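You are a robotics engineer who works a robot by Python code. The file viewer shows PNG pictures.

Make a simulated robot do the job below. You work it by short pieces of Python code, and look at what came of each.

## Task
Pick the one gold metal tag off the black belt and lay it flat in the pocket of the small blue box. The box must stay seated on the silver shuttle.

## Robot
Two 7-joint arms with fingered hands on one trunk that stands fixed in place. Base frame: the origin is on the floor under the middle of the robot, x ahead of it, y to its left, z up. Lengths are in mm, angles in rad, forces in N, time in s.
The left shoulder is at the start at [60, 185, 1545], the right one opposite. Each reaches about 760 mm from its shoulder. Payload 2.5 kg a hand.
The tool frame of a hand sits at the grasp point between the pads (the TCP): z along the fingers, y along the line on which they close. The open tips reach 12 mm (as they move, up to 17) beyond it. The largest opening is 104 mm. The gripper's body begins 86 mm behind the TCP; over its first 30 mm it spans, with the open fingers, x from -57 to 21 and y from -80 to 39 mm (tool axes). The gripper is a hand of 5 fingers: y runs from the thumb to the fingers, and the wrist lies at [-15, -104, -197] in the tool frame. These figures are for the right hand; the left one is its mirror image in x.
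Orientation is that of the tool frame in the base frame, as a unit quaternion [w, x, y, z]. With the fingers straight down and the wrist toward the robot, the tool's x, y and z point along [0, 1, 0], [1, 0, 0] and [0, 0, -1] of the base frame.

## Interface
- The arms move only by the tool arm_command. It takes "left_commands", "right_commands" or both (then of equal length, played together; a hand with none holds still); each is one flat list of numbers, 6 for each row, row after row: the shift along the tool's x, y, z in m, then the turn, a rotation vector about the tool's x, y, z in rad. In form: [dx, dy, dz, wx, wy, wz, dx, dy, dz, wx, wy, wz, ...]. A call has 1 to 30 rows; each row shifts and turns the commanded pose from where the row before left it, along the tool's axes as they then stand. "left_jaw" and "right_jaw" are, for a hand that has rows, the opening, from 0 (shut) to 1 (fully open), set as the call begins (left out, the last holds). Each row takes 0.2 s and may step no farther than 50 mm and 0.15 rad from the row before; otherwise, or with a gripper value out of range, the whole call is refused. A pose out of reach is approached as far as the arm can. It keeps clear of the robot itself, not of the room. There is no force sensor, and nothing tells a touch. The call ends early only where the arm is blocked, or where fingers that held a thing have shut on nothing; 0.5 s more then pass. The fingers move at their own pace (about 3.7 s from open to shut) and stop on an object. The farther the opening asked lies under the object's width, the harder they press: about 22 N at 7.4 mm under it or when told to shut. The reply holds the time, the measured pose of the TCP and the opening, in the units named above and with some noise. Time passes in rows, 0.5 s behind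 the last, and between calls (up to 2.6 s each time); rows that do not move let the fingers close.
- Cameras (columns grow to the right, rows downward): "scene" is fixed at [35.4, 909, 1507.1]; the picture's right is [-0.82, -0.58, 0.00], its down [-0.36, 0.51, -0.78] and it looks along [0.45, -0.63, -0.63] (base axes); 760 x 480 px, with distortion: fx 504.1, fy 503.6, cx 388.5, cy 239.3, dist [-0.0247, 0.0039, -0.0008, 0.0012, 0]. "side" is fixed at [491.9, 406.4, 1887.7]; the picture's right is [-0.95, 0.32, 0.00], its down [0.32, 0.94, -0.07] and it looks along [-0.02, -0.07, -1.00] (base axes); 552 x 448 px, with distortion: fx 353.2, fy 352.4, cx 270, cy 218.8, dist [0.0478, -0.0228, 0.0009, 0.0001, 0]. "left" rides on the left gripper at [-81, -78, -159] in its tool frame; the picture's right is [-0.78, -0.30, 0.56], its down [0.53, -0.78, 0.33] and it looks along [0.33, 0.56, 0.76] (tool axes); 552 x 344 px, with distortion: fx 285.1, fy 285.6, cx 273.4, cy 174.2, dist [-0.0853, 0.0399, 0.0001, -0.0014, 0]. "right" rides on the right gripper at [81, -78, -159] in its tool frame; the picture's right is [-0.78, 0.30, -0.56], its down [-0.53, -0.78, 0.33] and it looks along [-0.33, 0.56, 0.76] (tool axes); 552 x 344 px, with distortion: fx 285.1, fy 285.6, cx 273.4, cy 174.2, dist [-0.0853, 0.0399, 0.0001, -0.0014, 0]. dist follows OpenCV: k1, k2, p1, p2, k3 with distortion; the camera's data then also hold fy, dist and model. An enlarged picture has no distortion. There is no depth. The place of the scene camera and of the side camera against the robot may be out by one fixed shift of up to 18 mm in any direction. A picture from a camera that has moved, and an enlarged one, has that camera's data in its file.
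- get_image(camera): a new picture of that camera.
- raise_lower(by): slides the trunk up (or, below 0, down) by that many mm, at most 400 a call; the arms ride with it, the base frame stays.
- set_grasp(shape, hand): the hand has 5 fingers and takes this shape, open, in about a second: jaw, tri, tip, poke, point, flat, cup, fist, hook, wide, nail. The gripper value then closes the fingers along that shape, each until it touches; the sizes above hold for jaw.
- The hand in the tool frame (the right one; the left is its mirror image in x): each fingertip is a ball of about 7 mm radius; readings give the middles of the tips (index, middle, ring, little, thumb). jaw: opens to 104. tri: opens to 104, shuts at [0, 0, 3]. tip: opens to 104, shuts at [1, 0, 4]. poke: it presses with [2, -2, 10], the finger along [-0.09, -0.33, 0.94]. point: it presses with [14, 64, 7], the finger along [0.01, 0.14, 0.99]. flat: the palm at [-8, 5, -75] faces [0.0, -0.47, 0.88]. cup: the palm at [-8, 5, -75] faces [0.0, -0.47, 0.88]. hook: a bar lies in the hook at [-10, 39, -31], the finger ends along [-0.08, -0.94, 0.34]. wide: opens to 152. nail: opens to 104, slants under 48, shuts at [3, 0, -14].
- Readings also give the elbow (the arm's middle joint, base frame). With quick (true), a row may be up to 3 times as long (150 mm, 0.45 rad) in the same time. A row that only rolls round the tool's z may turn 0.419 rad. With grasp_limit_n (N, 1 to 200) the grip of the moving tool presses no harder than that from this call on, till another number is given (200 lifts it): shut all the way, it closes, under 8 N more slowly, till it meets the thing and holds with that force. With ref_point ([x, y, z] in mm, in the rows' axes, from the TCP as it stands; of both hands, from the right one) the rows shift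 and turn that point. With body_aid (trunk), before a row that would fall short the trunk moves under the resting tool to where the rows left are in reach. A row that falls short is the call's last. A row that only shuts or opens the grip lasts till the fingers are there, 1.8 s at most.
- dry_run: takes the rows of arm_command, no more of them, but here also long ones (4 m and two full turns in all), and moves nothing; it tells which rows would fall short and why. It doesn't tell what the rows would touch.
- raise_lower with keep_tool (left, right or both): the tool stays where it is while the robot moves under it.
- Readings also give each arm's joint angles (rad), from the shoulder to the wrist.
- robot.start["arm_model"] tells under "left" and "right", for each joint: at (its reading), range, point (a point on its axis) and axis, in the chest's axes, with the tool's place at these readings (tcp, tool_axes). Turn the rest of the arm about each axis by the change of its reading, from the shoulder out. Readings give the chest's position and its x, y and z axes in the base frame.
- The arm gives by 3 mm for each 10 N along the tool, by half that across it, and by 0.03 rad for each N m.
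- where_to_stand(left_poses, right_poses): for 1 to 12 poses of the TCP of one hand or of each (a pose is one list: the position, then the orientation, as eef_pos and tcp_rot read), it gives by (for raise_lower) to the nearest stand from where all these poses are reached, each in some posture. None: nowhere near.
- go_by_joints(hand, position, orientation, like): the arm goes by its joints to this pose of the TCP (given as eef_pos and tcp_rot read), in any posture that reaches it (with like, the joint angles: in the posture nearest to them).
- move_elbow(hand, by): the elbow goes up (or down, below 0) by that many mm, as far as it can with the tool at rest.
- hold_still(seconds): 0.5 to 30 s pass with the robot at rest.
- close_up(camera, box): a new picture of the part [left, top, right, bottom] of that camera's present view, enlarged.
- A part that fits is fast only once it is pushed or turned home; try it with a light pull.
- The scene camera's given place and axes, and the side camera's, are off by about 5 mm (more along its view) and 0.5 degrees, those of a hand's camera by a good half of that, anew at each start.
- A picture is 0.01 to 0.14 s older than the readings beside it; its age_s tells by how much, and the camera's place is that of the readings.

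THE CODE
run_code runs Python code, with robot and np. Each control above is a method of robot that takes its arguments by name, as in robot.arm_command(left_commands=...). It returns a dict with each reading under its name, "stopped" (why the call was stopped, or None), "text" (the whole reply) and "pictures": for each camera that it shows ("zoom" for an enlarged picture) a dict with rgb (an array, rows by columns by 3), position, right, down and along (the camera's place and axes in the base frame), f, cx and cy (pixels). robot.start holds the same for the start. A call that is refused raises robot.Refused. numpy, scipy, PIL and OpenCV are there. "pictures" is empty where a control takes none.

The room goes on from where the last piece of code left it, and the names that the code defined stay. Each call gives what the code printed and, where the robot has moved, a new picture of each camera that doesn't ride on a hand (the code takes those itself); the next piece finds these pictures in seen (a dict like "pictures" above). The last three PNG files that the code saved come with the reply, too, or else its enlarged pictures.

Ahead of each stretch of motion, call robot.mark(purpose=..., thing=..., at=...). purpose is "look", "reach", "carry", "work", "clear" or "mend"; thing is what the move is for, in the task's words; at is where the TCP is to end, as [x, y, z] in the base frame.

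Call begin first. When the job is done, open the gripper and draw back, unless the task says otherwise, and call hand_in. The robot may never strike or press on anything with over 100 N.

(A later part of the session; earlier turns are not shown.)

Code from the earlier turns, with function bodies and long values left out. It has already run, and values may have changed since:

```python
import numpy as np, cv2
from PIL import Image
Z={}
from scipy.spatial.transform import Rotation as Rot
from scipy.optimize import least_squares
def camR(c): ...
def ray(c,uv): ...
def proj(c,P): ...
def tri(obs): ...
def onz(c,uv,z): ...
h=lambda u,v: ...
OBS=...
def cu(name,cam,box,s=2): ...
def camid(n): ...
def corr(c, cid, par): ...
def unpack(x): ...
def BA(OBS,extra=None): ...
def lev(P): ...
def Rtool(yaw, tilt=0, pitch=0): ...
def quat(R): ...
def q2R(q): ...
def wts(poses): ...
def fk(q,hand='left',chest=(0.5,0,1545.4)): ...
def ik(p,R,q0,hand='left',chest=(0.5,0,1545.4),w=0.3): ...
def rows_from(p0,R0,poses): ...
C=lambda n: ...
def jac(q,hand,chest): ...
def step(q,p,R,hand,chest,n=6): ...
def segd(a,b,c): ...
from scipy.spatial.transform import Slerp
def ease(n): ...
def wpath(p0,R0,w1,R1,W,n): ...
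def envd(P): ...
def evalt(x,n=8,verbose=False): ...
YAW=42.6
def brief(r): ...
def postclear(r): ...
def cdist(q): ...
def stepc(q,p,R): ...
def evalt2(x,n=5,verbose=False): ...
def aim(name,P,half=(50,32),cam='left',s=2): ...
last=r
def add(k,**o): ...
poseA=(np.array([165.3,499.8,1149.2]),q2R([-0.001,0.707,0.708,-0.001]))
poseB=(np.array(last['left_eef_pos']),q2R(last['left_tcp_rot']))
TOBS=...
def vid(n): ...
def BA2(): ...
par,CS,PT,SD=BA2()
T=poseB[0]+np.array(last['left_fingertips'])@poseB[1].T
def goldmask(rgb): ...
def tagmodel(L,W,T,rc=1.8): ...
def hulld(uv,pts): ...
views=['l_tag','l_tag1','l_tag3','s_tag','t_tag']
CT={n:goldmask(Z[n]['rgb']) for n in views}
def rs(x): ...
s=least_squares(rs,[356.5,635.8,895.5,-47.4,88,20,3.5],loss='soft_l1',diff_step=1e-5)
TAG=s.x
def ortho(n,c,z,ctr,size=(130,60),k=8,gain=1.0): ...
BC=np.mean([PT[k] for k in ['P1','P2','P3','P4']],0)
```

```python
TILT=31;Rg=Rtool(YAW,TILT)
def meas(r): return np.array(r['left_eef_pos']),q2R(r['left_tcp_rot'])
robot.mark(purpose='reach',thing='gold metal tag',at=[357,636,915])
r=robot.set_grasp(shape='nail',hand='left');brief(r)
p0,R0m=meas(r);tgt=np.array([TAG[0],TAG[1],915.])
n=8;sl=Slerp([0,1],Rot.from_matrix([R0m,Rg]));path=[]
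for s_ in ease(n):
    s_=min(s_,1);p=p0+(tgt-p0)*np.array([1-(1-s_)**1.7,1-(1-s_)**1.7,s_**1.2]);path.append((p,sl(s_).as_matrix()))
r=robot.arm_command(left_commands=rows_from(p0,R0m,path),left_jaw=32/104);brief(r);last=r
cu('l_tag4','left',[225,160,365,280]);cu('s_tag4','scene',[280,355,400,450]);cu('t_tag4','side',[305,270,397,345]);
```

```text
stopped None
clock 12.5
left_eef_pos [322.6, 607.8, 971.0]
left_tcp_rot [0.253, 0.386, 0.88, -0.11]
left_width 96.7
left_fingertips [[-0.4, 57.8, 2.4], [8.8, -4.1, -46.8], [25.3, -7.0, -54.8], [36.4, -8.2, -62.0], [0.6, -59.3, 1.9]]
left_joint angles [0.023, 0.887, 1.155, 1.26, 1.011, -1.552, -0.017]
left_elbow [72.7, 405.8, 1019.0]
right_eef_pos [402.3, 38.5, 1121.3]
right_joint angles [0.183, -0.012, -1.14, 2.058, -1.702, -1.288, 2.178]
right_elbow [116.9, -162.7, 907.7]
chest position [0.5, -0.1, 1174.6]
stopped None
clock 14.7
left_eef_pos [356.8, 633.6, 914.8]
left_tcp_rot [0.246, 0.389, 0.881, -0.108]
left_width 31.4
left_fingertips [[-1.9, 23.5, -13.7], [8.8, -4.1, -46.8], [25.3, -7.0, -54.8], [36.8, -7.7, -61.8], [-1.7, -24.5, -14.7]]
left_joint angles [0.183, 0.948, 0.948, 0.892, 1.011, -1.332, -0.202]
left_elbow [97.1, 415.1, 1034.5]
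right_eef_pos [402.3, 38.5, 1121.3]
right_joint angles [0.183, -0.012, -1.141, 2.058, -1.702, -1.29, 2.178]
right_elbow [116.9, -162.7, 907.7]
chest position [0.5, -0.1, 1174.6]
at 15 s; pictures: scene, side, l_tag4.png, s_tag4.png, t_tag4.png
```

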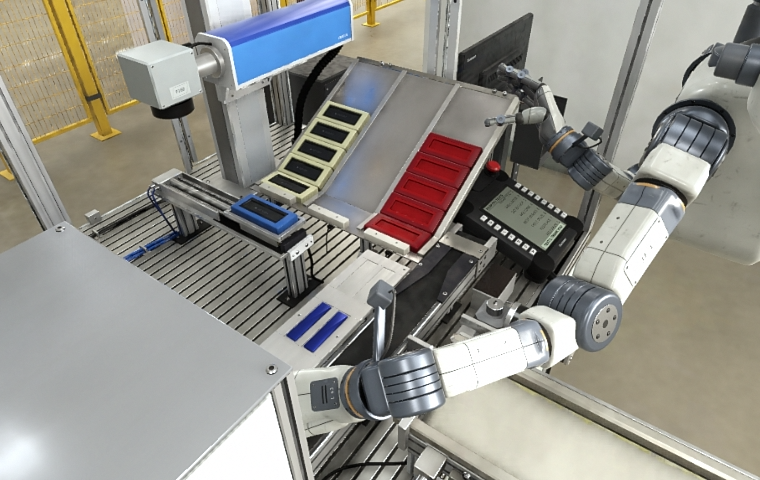

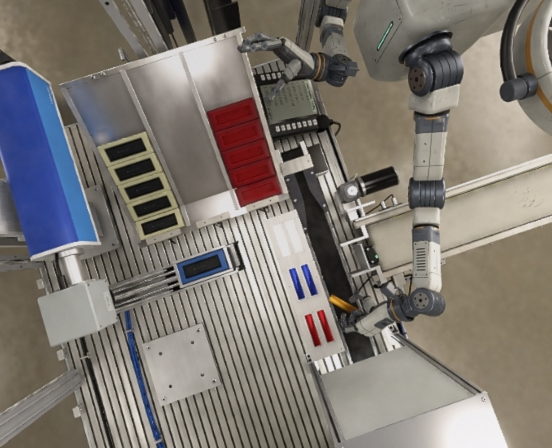

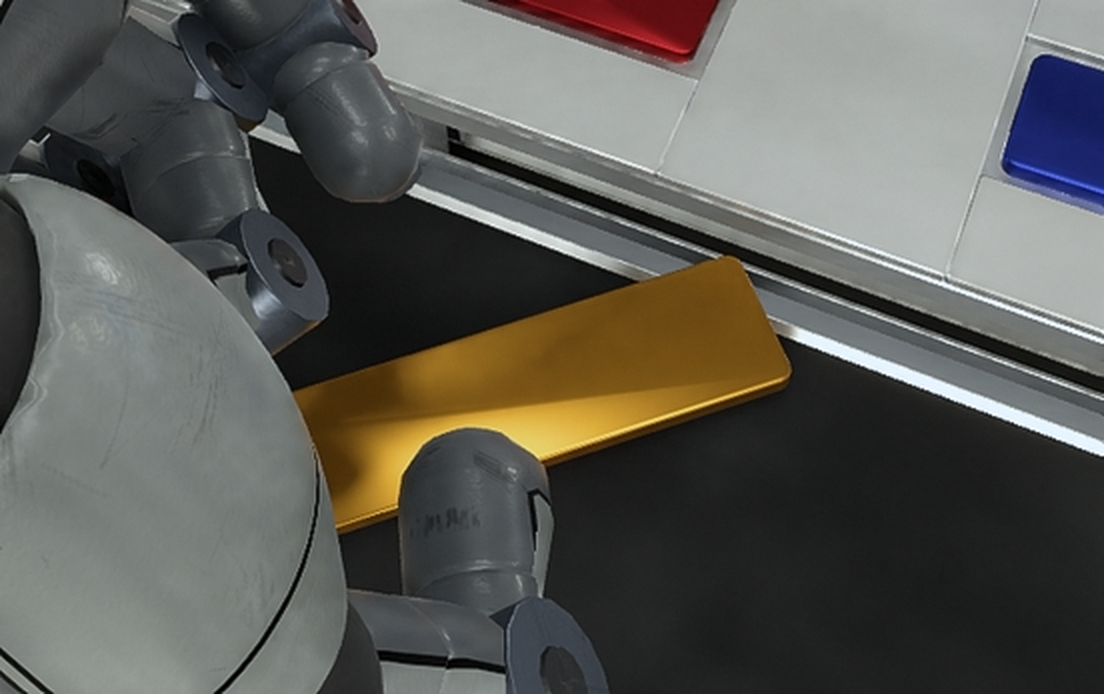

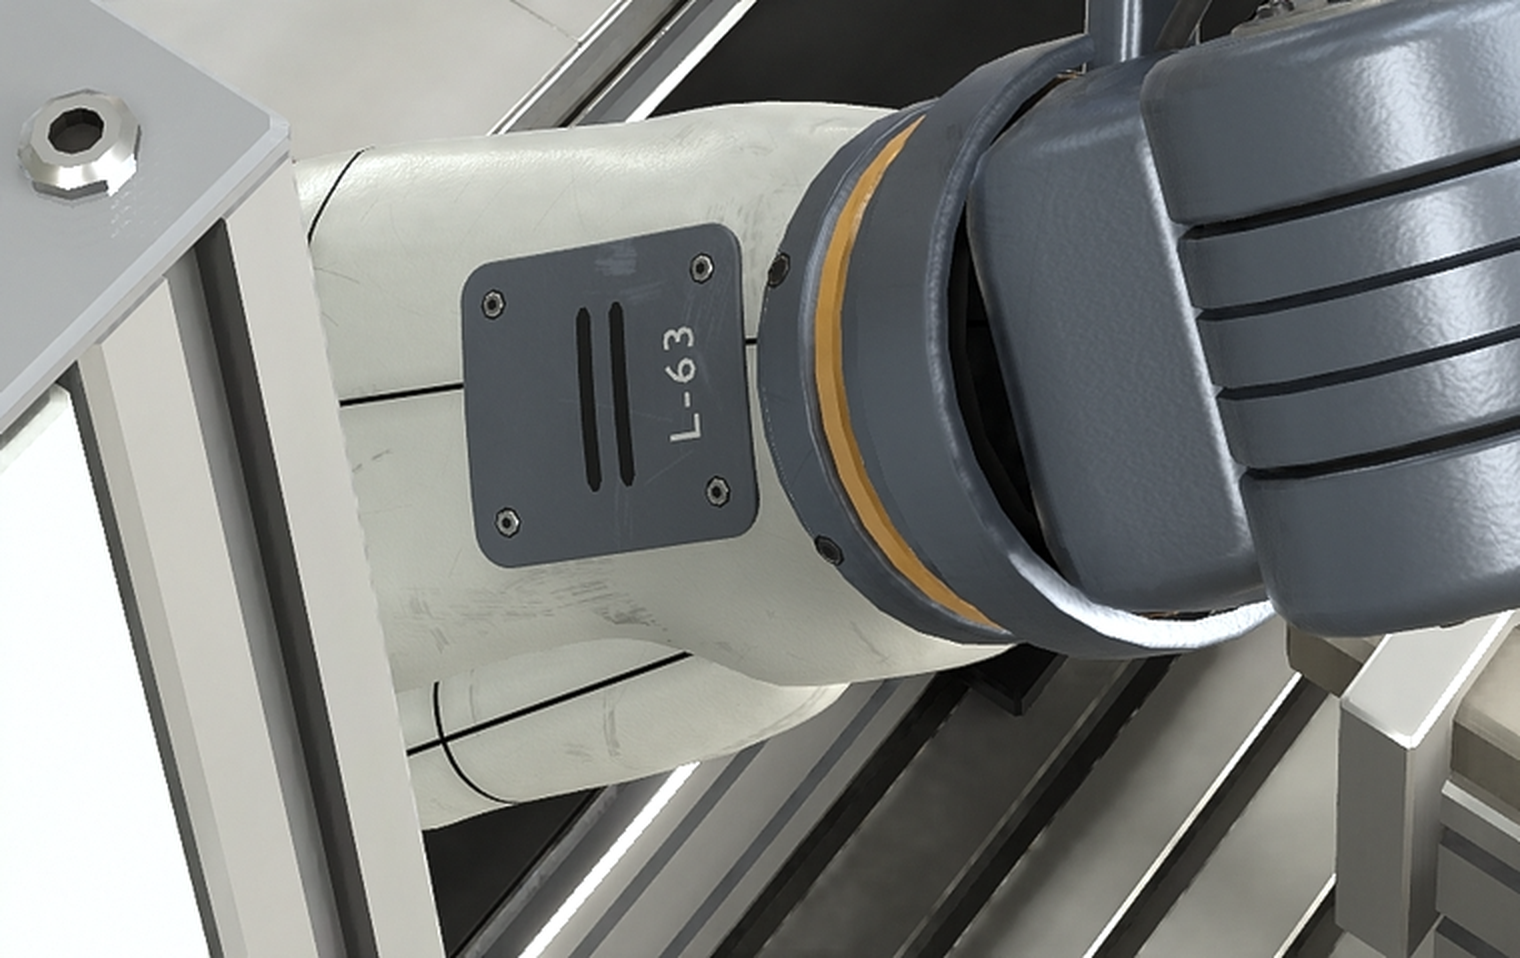

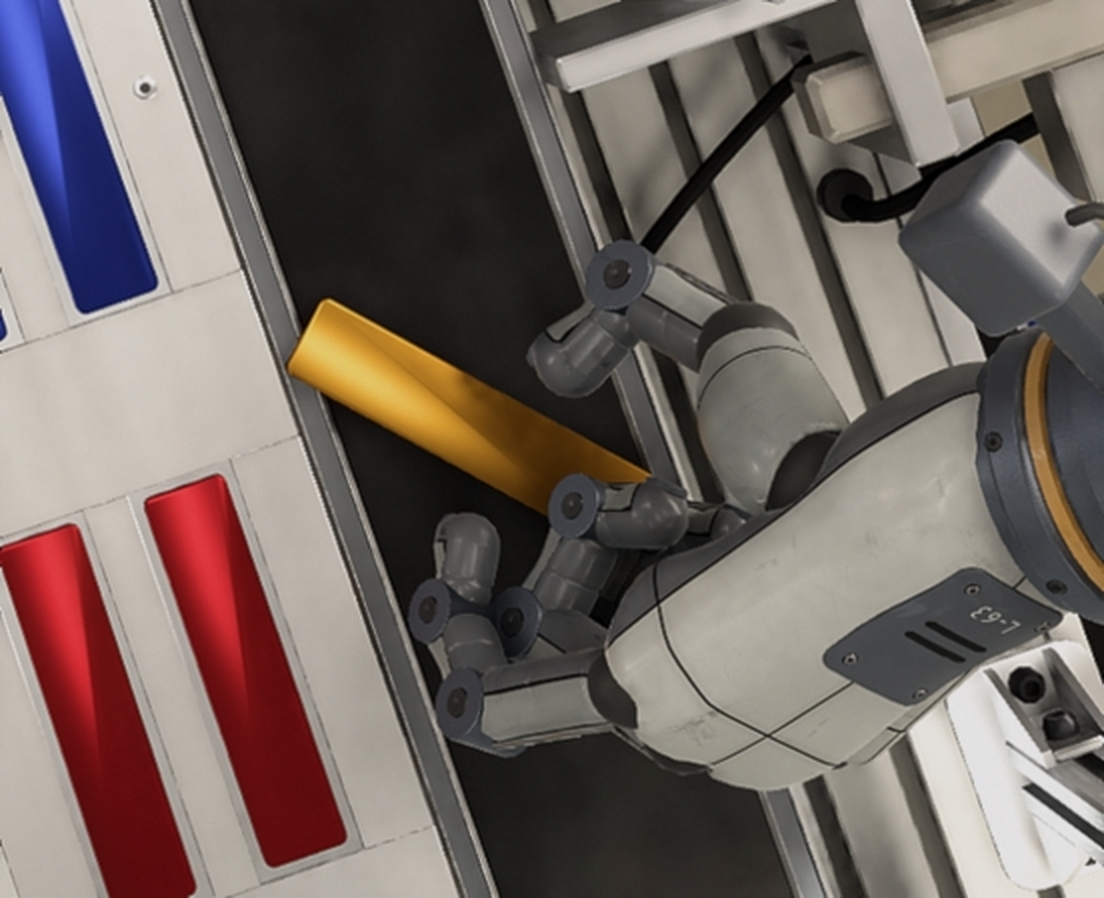

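```python
p4,R4=meas(last);pose4=(p4,R4)
def intool(n,pose,uv,x):
    o,d=ray(C(n),h(*uv));o=pose[1].T@(o-pose[0]);d=pose[1].T@d;return o+d*(x-o[0])/d[0]
for nm,uv,xs in [('lPIP',(485,551),(48,50,53)),('lDIP',(620,600),(45,48)),('ltip',(735,550),(37.3,)),('thumb',(1072,792),(0.3,)),('itip',(378,512),(0.3,)),('rDIP',(655,590),(32,34)),('rPIP',(472,520),(33,36))]:
    for x in xs:
        P=intool('s_f2',poseA,uv,x);print(nm,P,'h',(R4@(P+[0,0,7.7]))[2])
for nm,uv,x in [('itip',(467,543),-1.9),('ttip',(567,360),-1.7),('mDIP',(574,503),1),('mPIP',(513,618),2),('iDIP',(429,608),-12),('tIP',(617,272),-11),('tnail',(528,358),-3),('inail',(437,525),-3)]:
    P=intool('t_tag4',pose4,uv,x);print(nm,P,(R4@P)[2])
T=p4+np.array(last['left_fingertips'])@R4.T;print(T);print(proj(C('l_tag4'),T)*2+.5)
ct=goldmask(Z['l_tag4']['rgb']);ct=ct[(ct[:,0]>280)|((ct[:,1]<195)&(ct[:,0]>152))]
ct2=goldmask(Z['t_tag4']['rgb']);ct2=ct2[ct2[:,0]<270]
M0=tagmodel(88,20,3)
def rs(x):
    M=M0@Rot.from_euler('z',x[3],degrees=True).as_matrix().T+x[:3]
    return np.r_[hulld(proj(C('l_tag4'),M),ct),hulld(proj(C('t_tag4'),M),ct2)]
s=least_squares(rs,TAG[:4],loss='soft_l1',diff_step=1e-5);print(s.x,np.abs(s.fun).mean())
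s=least_squares(lambda x:rs(x)[:len(ct)],TAG[:4],loss='soft_l1',diff_step=1e-5);print(s.x,np.abs(s.fun).mean())
print(Rot.from_matrix(Rg.T@R4).as_rotvec(degrees=True))
```

```text
lPIP [ 48.    18.69 -43.67] h 5.950327969628065
lPIP [ 50.    17.95 -45.43] h 6.417317109162551
lPIP [ 53.    16.82 -48.06] h 7.117800818464279
lDIP [ 45.    -1.27 -41.92] h 5.9823949466685065
lDIP [ 48.    -2.22 -44.55] h 6.676906919930418
ltip [ 37.3  -13.75 -51.82] h 18.429073841398537
thumb [  0.3  -61.08  -0.63] h -6.273868572929405
itip [ 0.3  55.98 -0.99] h -5.833807801923021
rDIP [ 32.    -2.01 -34.86] h 6.6702398583449725
rDIP [ 34.    -2.62 -36.59] h 7.113839387237085
rPIP [ 33.    27.07 -35.27] h 6.5335517390665085
rPIP [ 36.    25.92 -37.86] h 7.201781133564068
itip [ -1.9   23.39 -12.89] 12.041881540825855
ttip [ -1.7  -23.27 -13.68] 12.558331470023084
mDIP [  1.     3.23 -32.24] 27.067821886570343
mPIP [  2.    31.92 -31.16] 25.657323473695843
iDIP [-12.    39.04 -21.43] 24.59288135716069
tIP [-11.   -45.99 -23.39] 25.652392825075175
tnail [ -3.   -19.23  -4.37] 5.266936173781263
inail [-3.   23.65 -3.56] 4.625858730773025
[[370.47 653.47 927.53]
 [332.34 654.27 950.28]
 [317.9  665.81 948.58]
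 [308.31 675.28 948.62]
 [334.54 621.63 928.23]]
[[ 353.09  151.48]
 [ 148.84  327.85]
 [ -21.36  415.41]
 [-155.97  463.27]
 [ 466.    513.17]]
[357.   635.5  893.4  -47.28] 0.48349888558837845
[357.88 635.54 891.83 -47.35] 0.2736910295678116
[ 0.06 -0.17  0.23]
at 15 s; pictures: none, as the robot has not moved
```

```python
def move(dps,jaw=None,rots=None,**kw):
    # dps: list of base-frame shifts (mm), one per row, from the present commanded pose
    global last
    p,R=meas(last);path=[];q=p.copy();Rr=R
    for i,d in enumerate(dps):
        q=q+np.array(d,float)
        if rots is not None: Rr=Rot.from_rotvec(rots[i],degrees=True).as_matrix()@Rr
        path.append((q,Rr))
    if jaw is not None: kw['left_jaw']=jaw
    r=robot.arm_command(left_commands=rows_from(p,R,path),**kw);last=r
    print(r['stopped'],r['clock'],r['left_eef_pos'],'aim',q,r['left_tcp_rot'],r['left_width'],r['left_fingertips'],r['left_elbow'],r['chest position'])
    return r
U=np.array([np.cos(np.radians(-47.4)),np.sin(np.radians(-47.4)),0]);V=np.array([-U[1],U[0],0]);ez=np.array([0,0,1.])
dxy=-2.5*U+0.8*V
robot.mark(purpose='reach',thing='gold metal tag',at=[356,636,888])
move([dxy*.5-ez*6,dxy*.5-ez*7,-ez*6,-ez*3.5,-ez*2.3])
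cu('l_tag5','left',[235,165,355,260]);cu('t_tag5','side',[305,270,397,345]);
```

```text
None 16.2 [356.3, 636.4, 891.4] aim [355.7  635.98 890.  ] [0.246, 0.389, 0.881, -0.108] 31.5 [[-1.9, 23.5, -13.7], [8.8, -4.1, -46.8], [25.3, -7.0, -54.8], [36.1, -8.3, -60.7], [-1.7, -24.5, -14.7]] [98.9, 409.5, 1033.6] [0.5, -0.1, 1174.6]
at 16 s; pictures: scene, side, l_tag5.png, t_tag5.png
```

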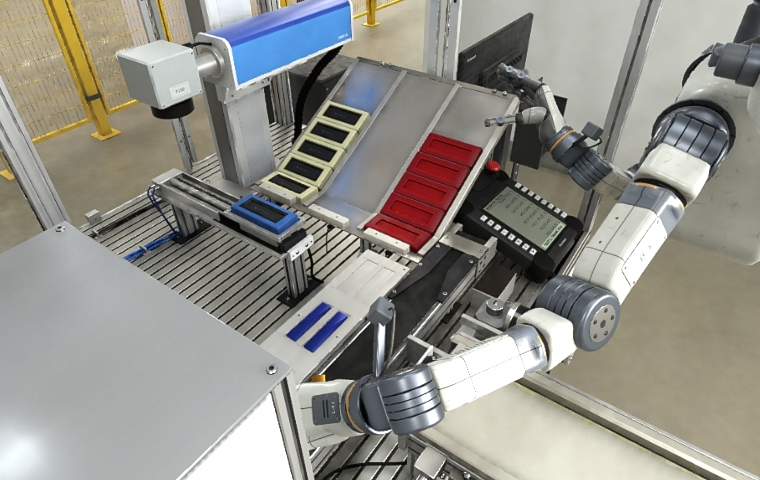

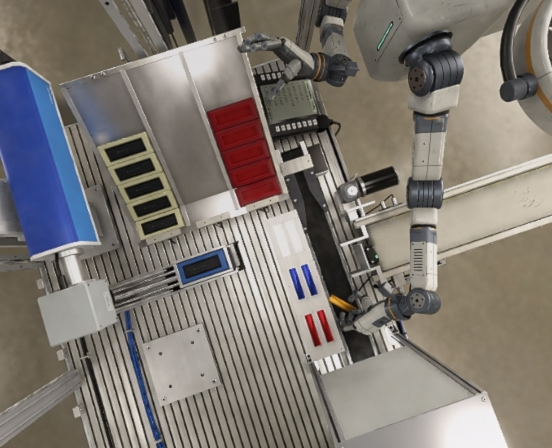

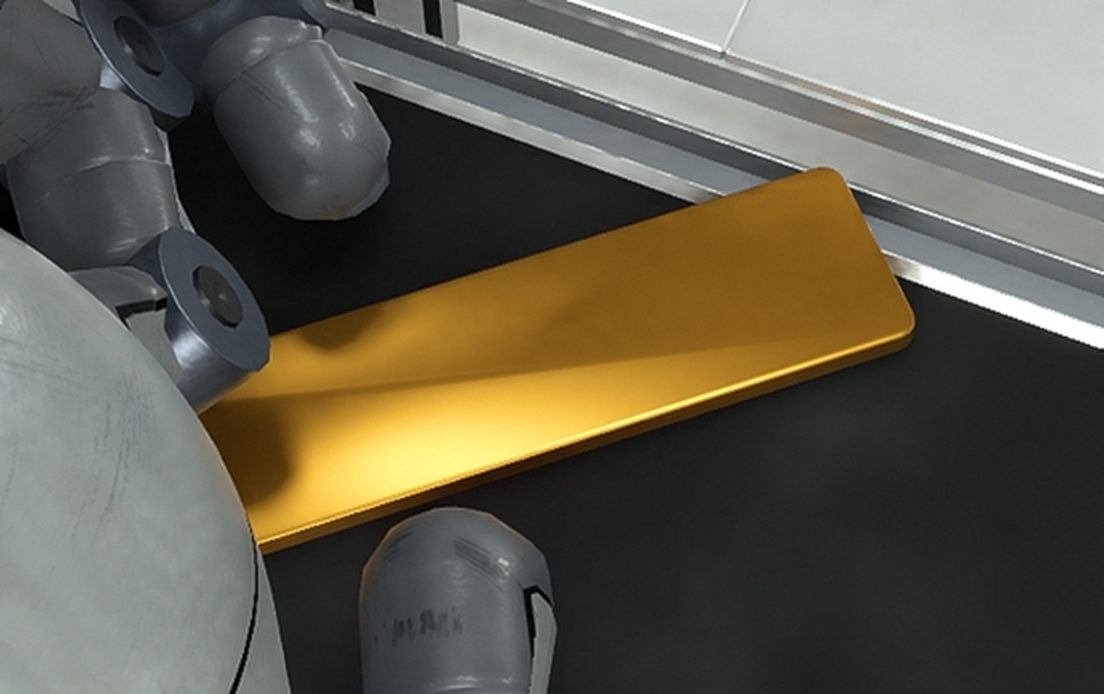

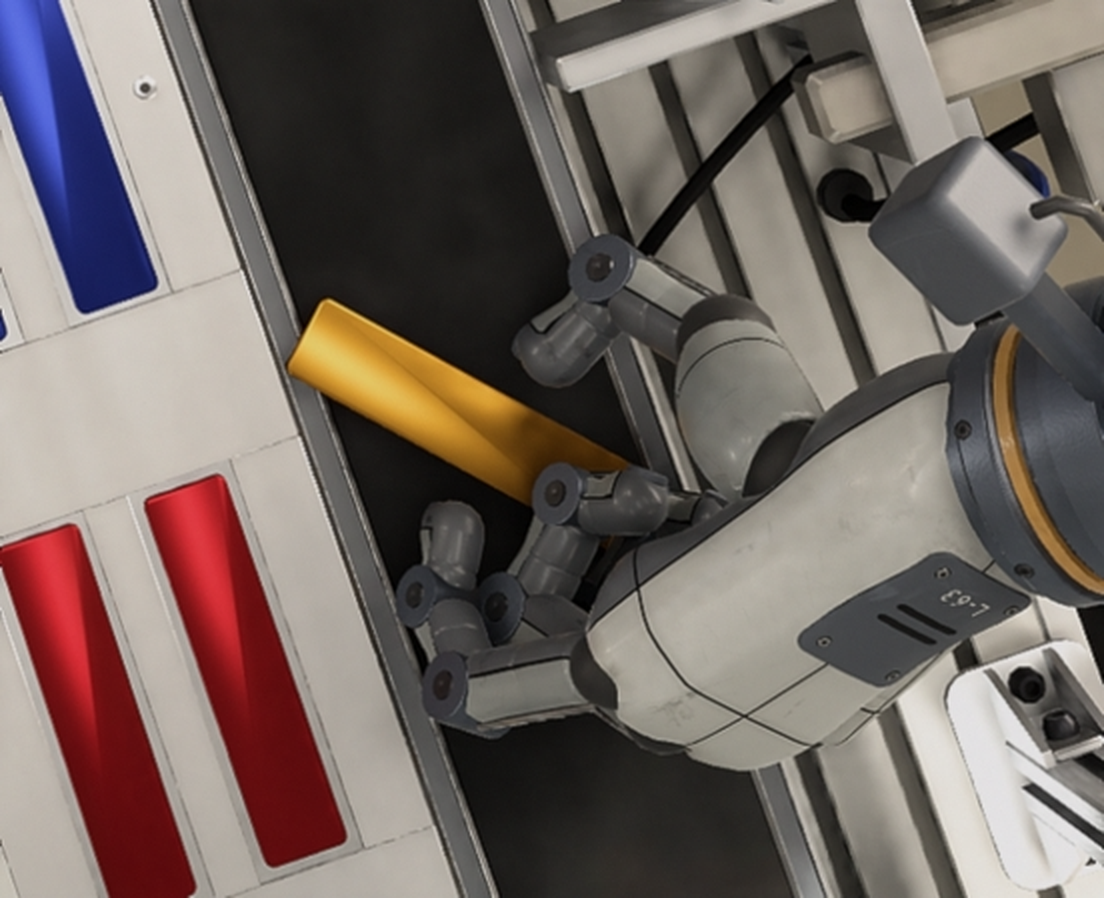

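```python
def fitflat(items,x0):
    def rs(x):
        M=M0@Rot.from_euler('z',x[3],degrees=True).as_matrix().T+x[:3]
        return np.concatenate([hulld(proj(C(n),M),c) for n,c in items])
    s=least_squares(rs,x0,loss='soft_l1',diff_step=1e-5);print(s.x,np.abs(s.fun).mean());return s.x
ct=goldmask(Z['l_tag5']['rgb']);ct=ct[(ct[:,0]>140)]
ct2=goldmask(Z['t_tag5']['rgb']);ct2=ct2[ct2[:,0]<260]
x=fitflat([('l_tag5',ct),('t_tag5',ct2)],TAG[:4]);fitflat([('l_tag5',ct)],TAG[:4])
p5,R5=meas(last);T=p5+np.array(last['left_fingertips'])@R5.T;print((T-x[:3])@np.c_[U,V,ez])
```

```text
[356.62 636.07 895.11 -47.34] 0.5374242012709776
[357.78 636.16 893.15 -47.32] 0.40248123322477636
[[ -5.83  23.5    9.03]
 [-32.23  -4.02  31.78]
 [-50.5   -6.85  30.08]
 [-62.8   -8.1   29.53]
 [ -6.72 -24.5    9.73]]
at 16 s; pictures: none, as the robot has not moved
```

```python
move([-ez*2,-ez*1.5,-ez*1.0])
cu('l_tag6','left',[235,165,355,260]);cu('t_tag6','side',[305,270,397,345]);
ct=goldmask(Z['l_tag6']['rgb']);ct=ct[(ct[:,0]>140)]
x=fitflat([('l_tag6',ct)],TAG[:4]);print(Z['l_tag5']['position'],Z['l_tag6']['position'])
p5,R5=meas(last);T=p5+np.array(last['left_fingertips'])@R5.T;print((T-x[:3])@np.c_[U,V,ez])
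```

```text
None 17.1 [355.5, 636.9, 886.5] aim [356.3 636.4 886.9] [0.246, 0.389, 0.881, -0.109] 31.5 [[-1.9, 23.5, -13.7], [8.8, -4.1, -46.8], [25.3, -7.0, -54.8], [36.1, -8.3, -60.7], [-1.7, -24.5, -14.7]] [100.6, 409.8, 1032.9] [0.5, -0.1, 1174.6]
[358.23 636.61 893.03 -47.52] 0.604656219274989
[ 289.9  594.  1067.6] [ 289.7  594.9 1064. ]
[[ -7.43  21.72   6.16]
 [-33.86  -5.75  28.93]
 [-52.13  -8.56  27.23]
 [-64.43  -9.81  26.67]
 [ -8.33 -26.28   6.94]]
at 17 s; pictures: scene, side, l_tag6.png, t_tag6.png
```

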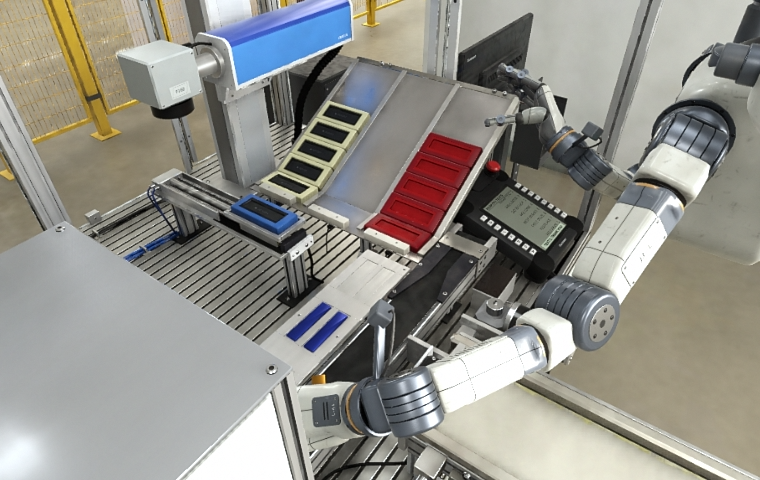

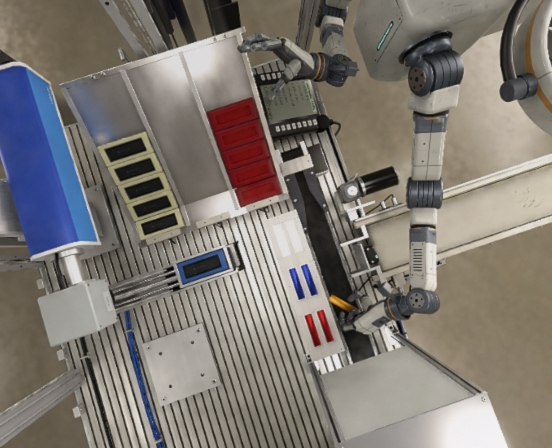

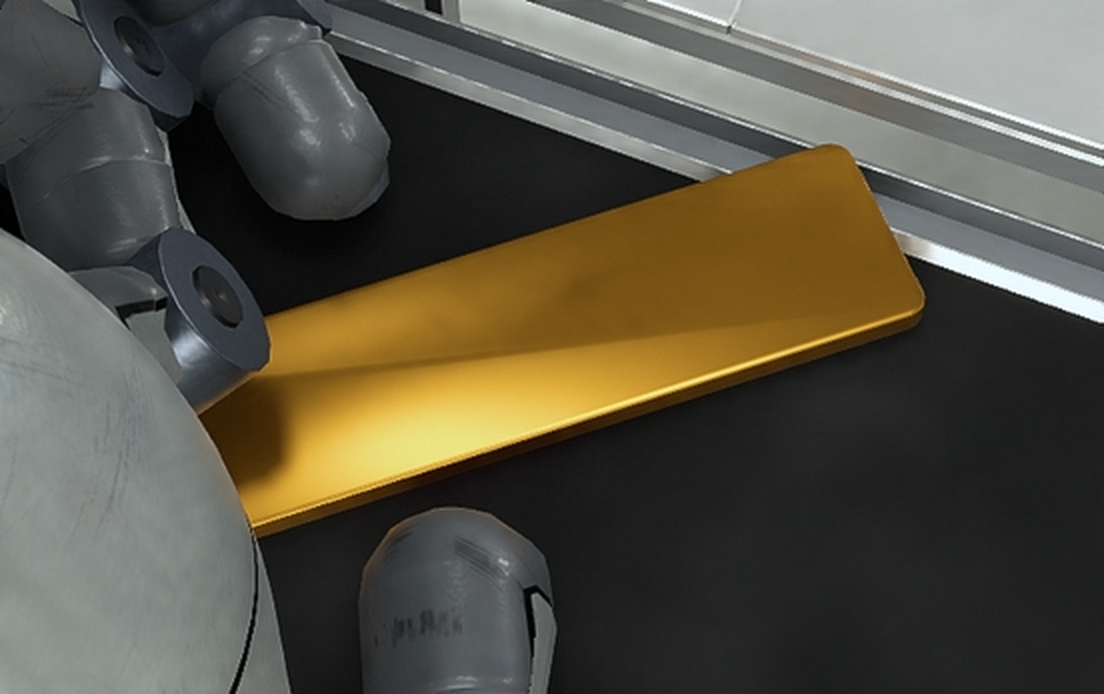

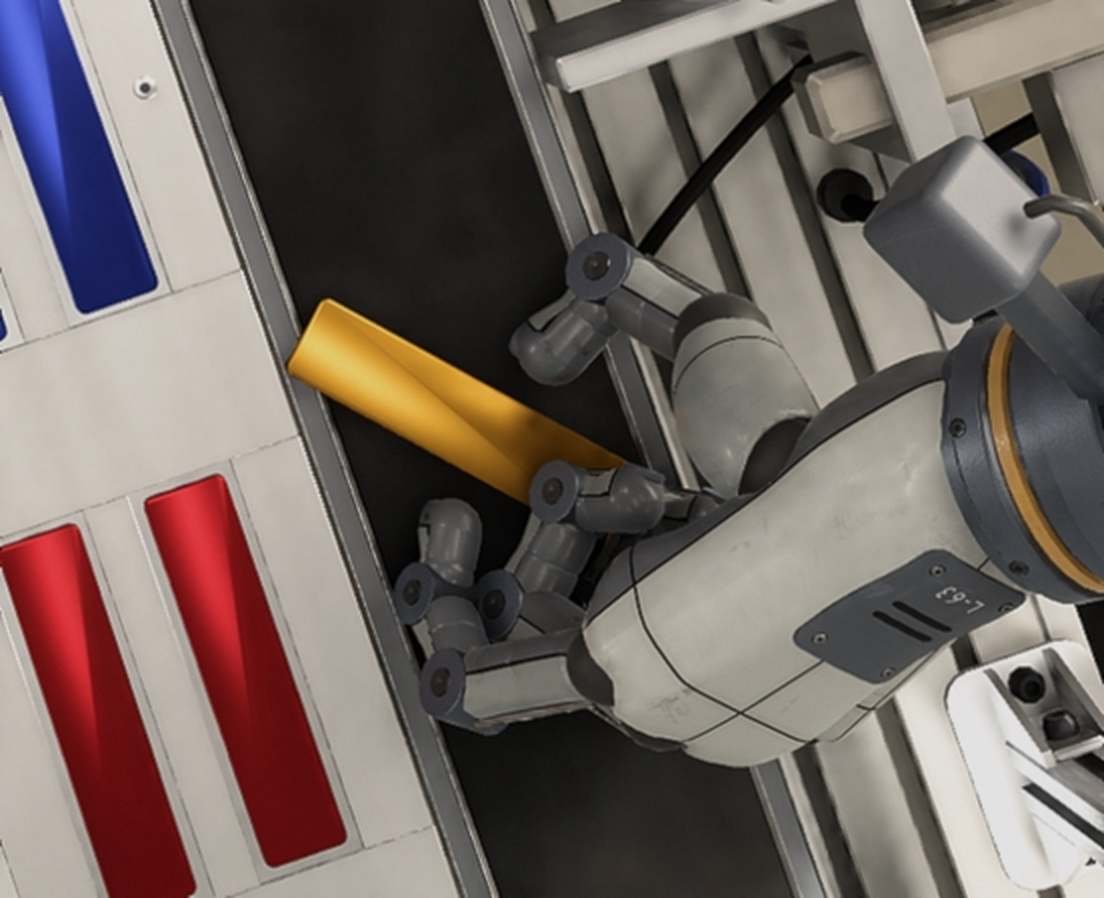

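```python
move([-ez*1.0,-ez*1.0])
cu('l_tag7','left',[235,165,355,260]);
def shift(a,b,box):
    l,t,r_,b_=[v//2 for v in box];g=lambda n:cv2.GaussianBlur(cv2.cvtColor(np.ascontiguousarray(Z[n]['rgb']),cv2.COLOR_RGB2GRAY).astype(np.float32),(0,0),1.2)
    A=g(a)[t:b_,l:r_];B=g(b);m=cv2.matchTemplate(B,A,cv2.TM_CCOEFF_NORMED);_,_,_,loc=cv2.minMaxLoc(m)
    W=np.array([[1,0,loc[0]],[0,1,loc[1]]],np.float32)
    try: _,W=cv2.findTransformECC(A,B,W,cv2.MOTION_TRANSLATION)
    except Exception: pass
    return (W[:,2]-[l,t])*2
for a,b in [('l_tag5','l_tag6'),('l_tag6','l_tag7')]:
    print('index',shift(a,b,(210,100,400,225)),'thumb',shift(a,b,(350,540,570,680)),'mid',shift(a,b,(150,230,260,320)),'tag',shift(a,b,(820,295,900,380)))
```

```text
None 17.7 [357.1, 638.0, 885.7] aim [355.5 636.9 884.5] [0.246, 0.389, 0.881, -0.108] 31.8 [[-1.9, 23.5, -13.7], [8.8, -4.1, -46.8], [25.3, -7.0, -54.8], [36.1, -8.3, -60.7], [-2.1, -24.1, -14.7]] [102.1, 409.2, 1035.4] [0.3, -0.3, 1174.7]
index [-0.63 -0.38] thumb [-0.01  0.01] mid [-0.08  0.04] tag [ -0.51 -18.3 ]
index [-0.28 -0.16] thumb [ 1.26 -2.17] mid [0.08 0.07] tag [ 0.7  -3.55]
at 18 s; pictures: scene, side, l_tag7.png
```

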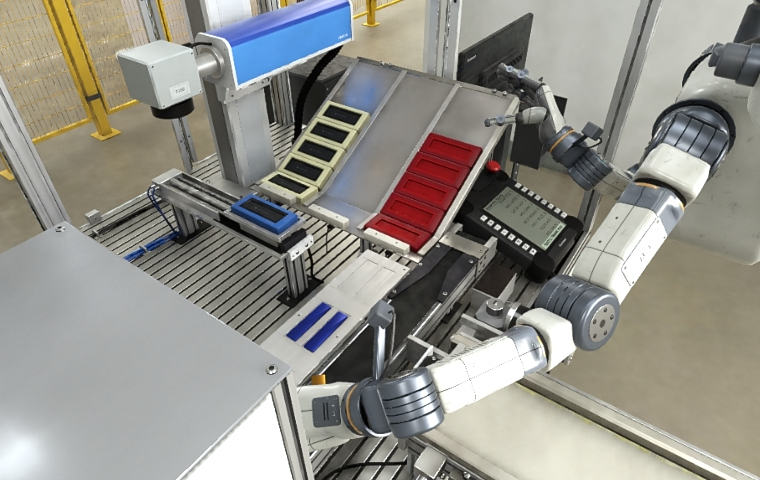

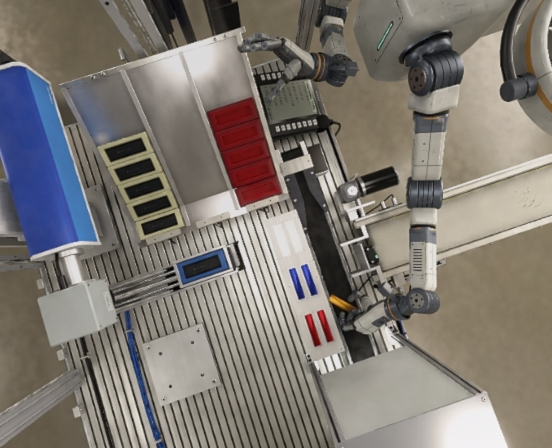

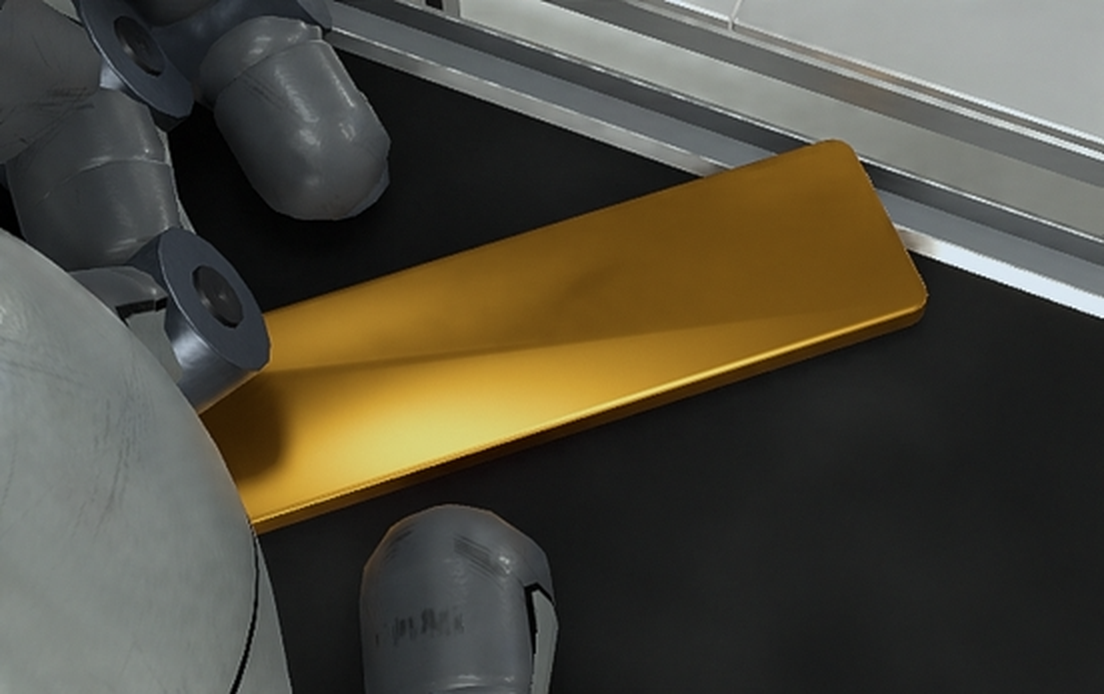

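```python
move([[0,0,0]],jaw=0,grasp_limit_n=5)
cu('l_tag8','left',[235,165,355,260]);cu('t_tag8','side',[305,270,397,345]);
```

```text
None 19.4 [356.7, 637.1, 884.3] aim [357.1 638.  885.7] [0.246, 0.389, 0.881, -0.108] 14.4 [[-2.8, 14.5, -12.8], [8.4, -4.5, -53.2], [24.8, -8.8, -60.1], [36.3, -8.2, -66.1], [-3.7, -17.4, -15.0]] [99.1, 407.9, 1029.0] [0.3, -0.4, 1174.6]
at 19 s; pictures: scene, side, l_tag8.png, t_tag8.png
```

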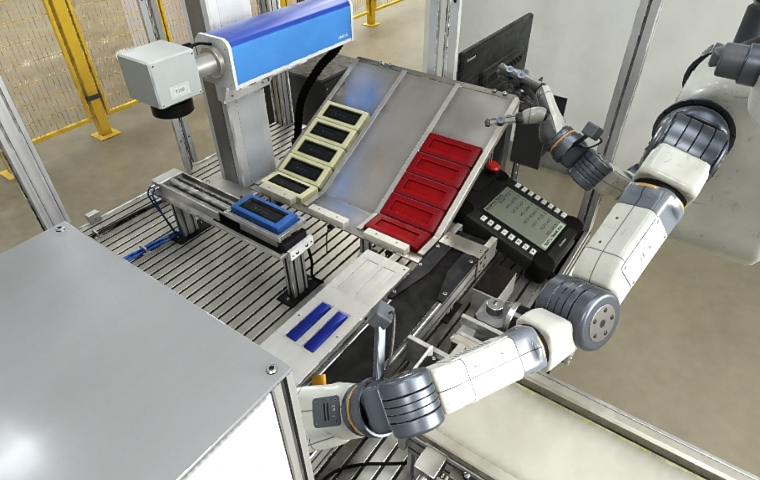

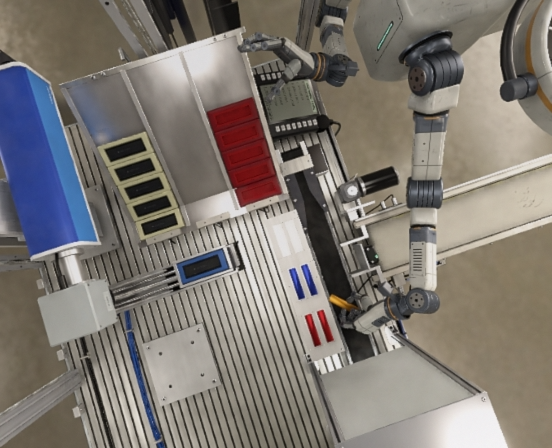

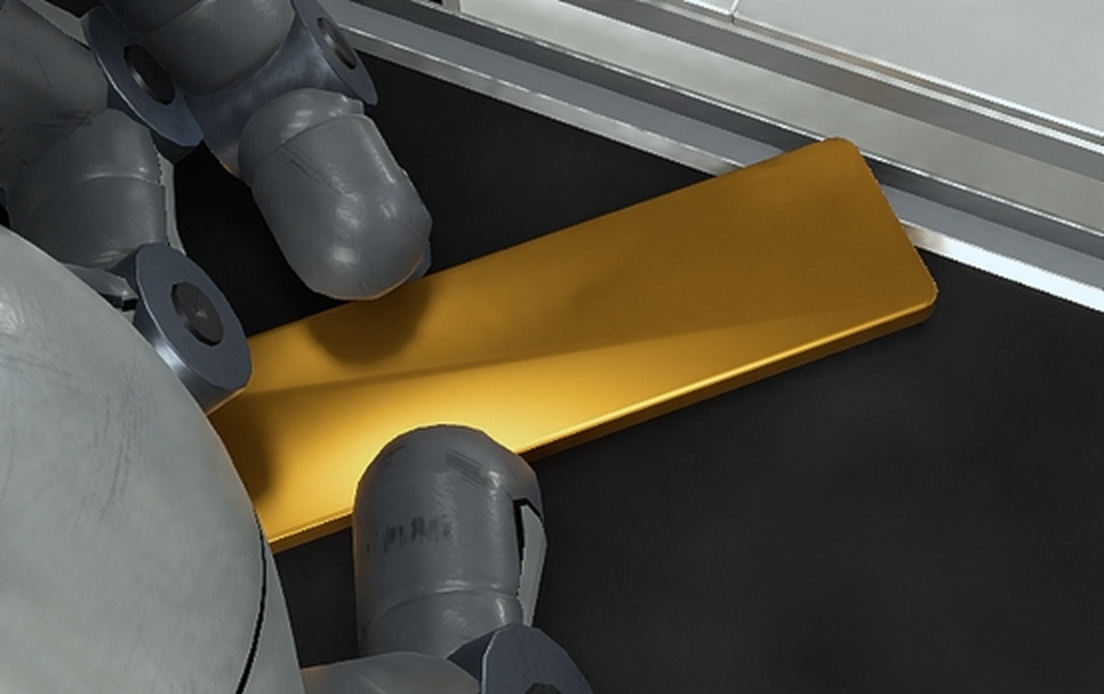

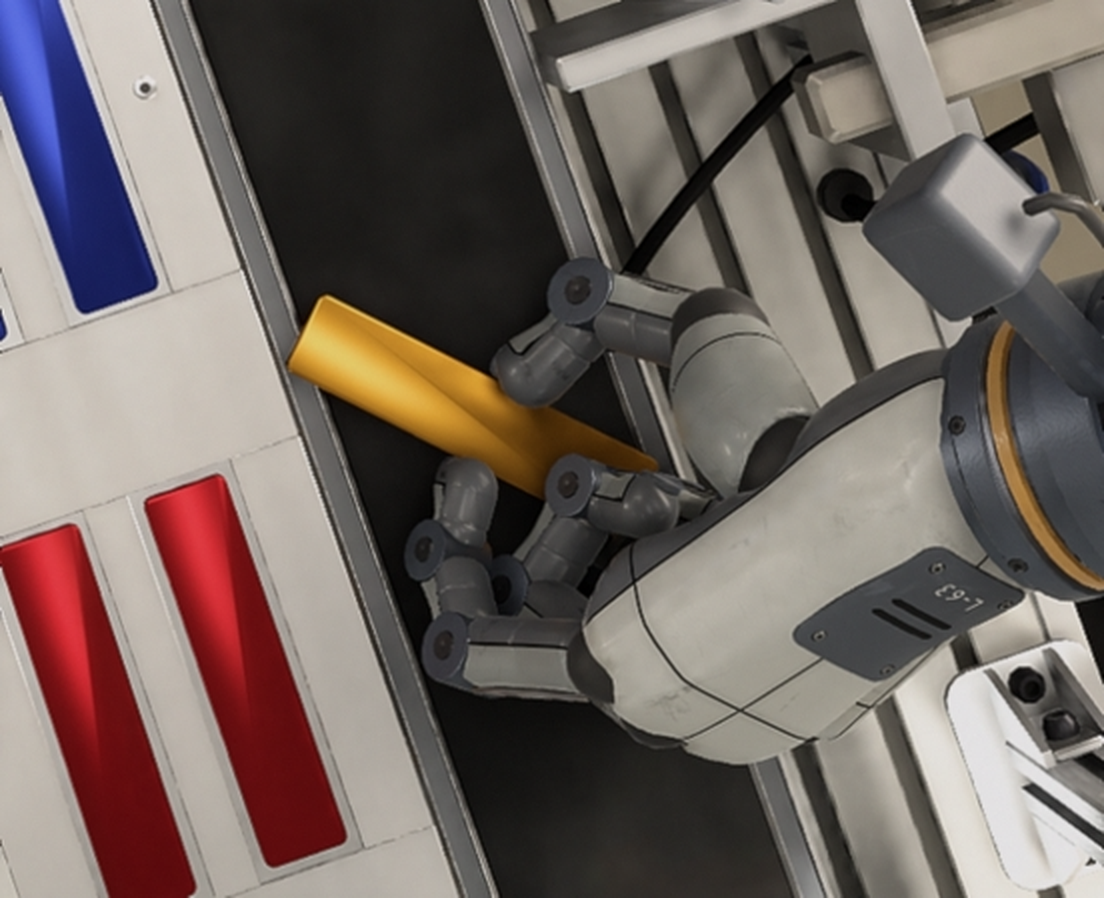

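```python
robot.mark(purpose='carry',thing='gold metal tag',at=[357,637,915])
move([[0,0,0],ez*3,ez*5,ez*7,ez*8,ez*8])
cu('l_tag9','left',[235,165,355,260]);cu('t_tag9','side',[305,270,397,345]);
```

```text
None 21.0 [356.0, 637.6, 914.2] aim [356.7 637.1 915.3] [0.246, 0.388, 0.881, -0.108] 14.5 [[-2.8, 14.5, -12.8], [8.4, -4.7, -54.3], [24.6, -5.9, -62.6], [35.6, -7.2, -66.6], [-2.1, -17.0, -15.0]] [99.9, 415.3, 1035.3] [0.5, -0.1, 1174.6]
at 21 s; pictures: scene, side, l_tag9.png, t_tag9.png
```

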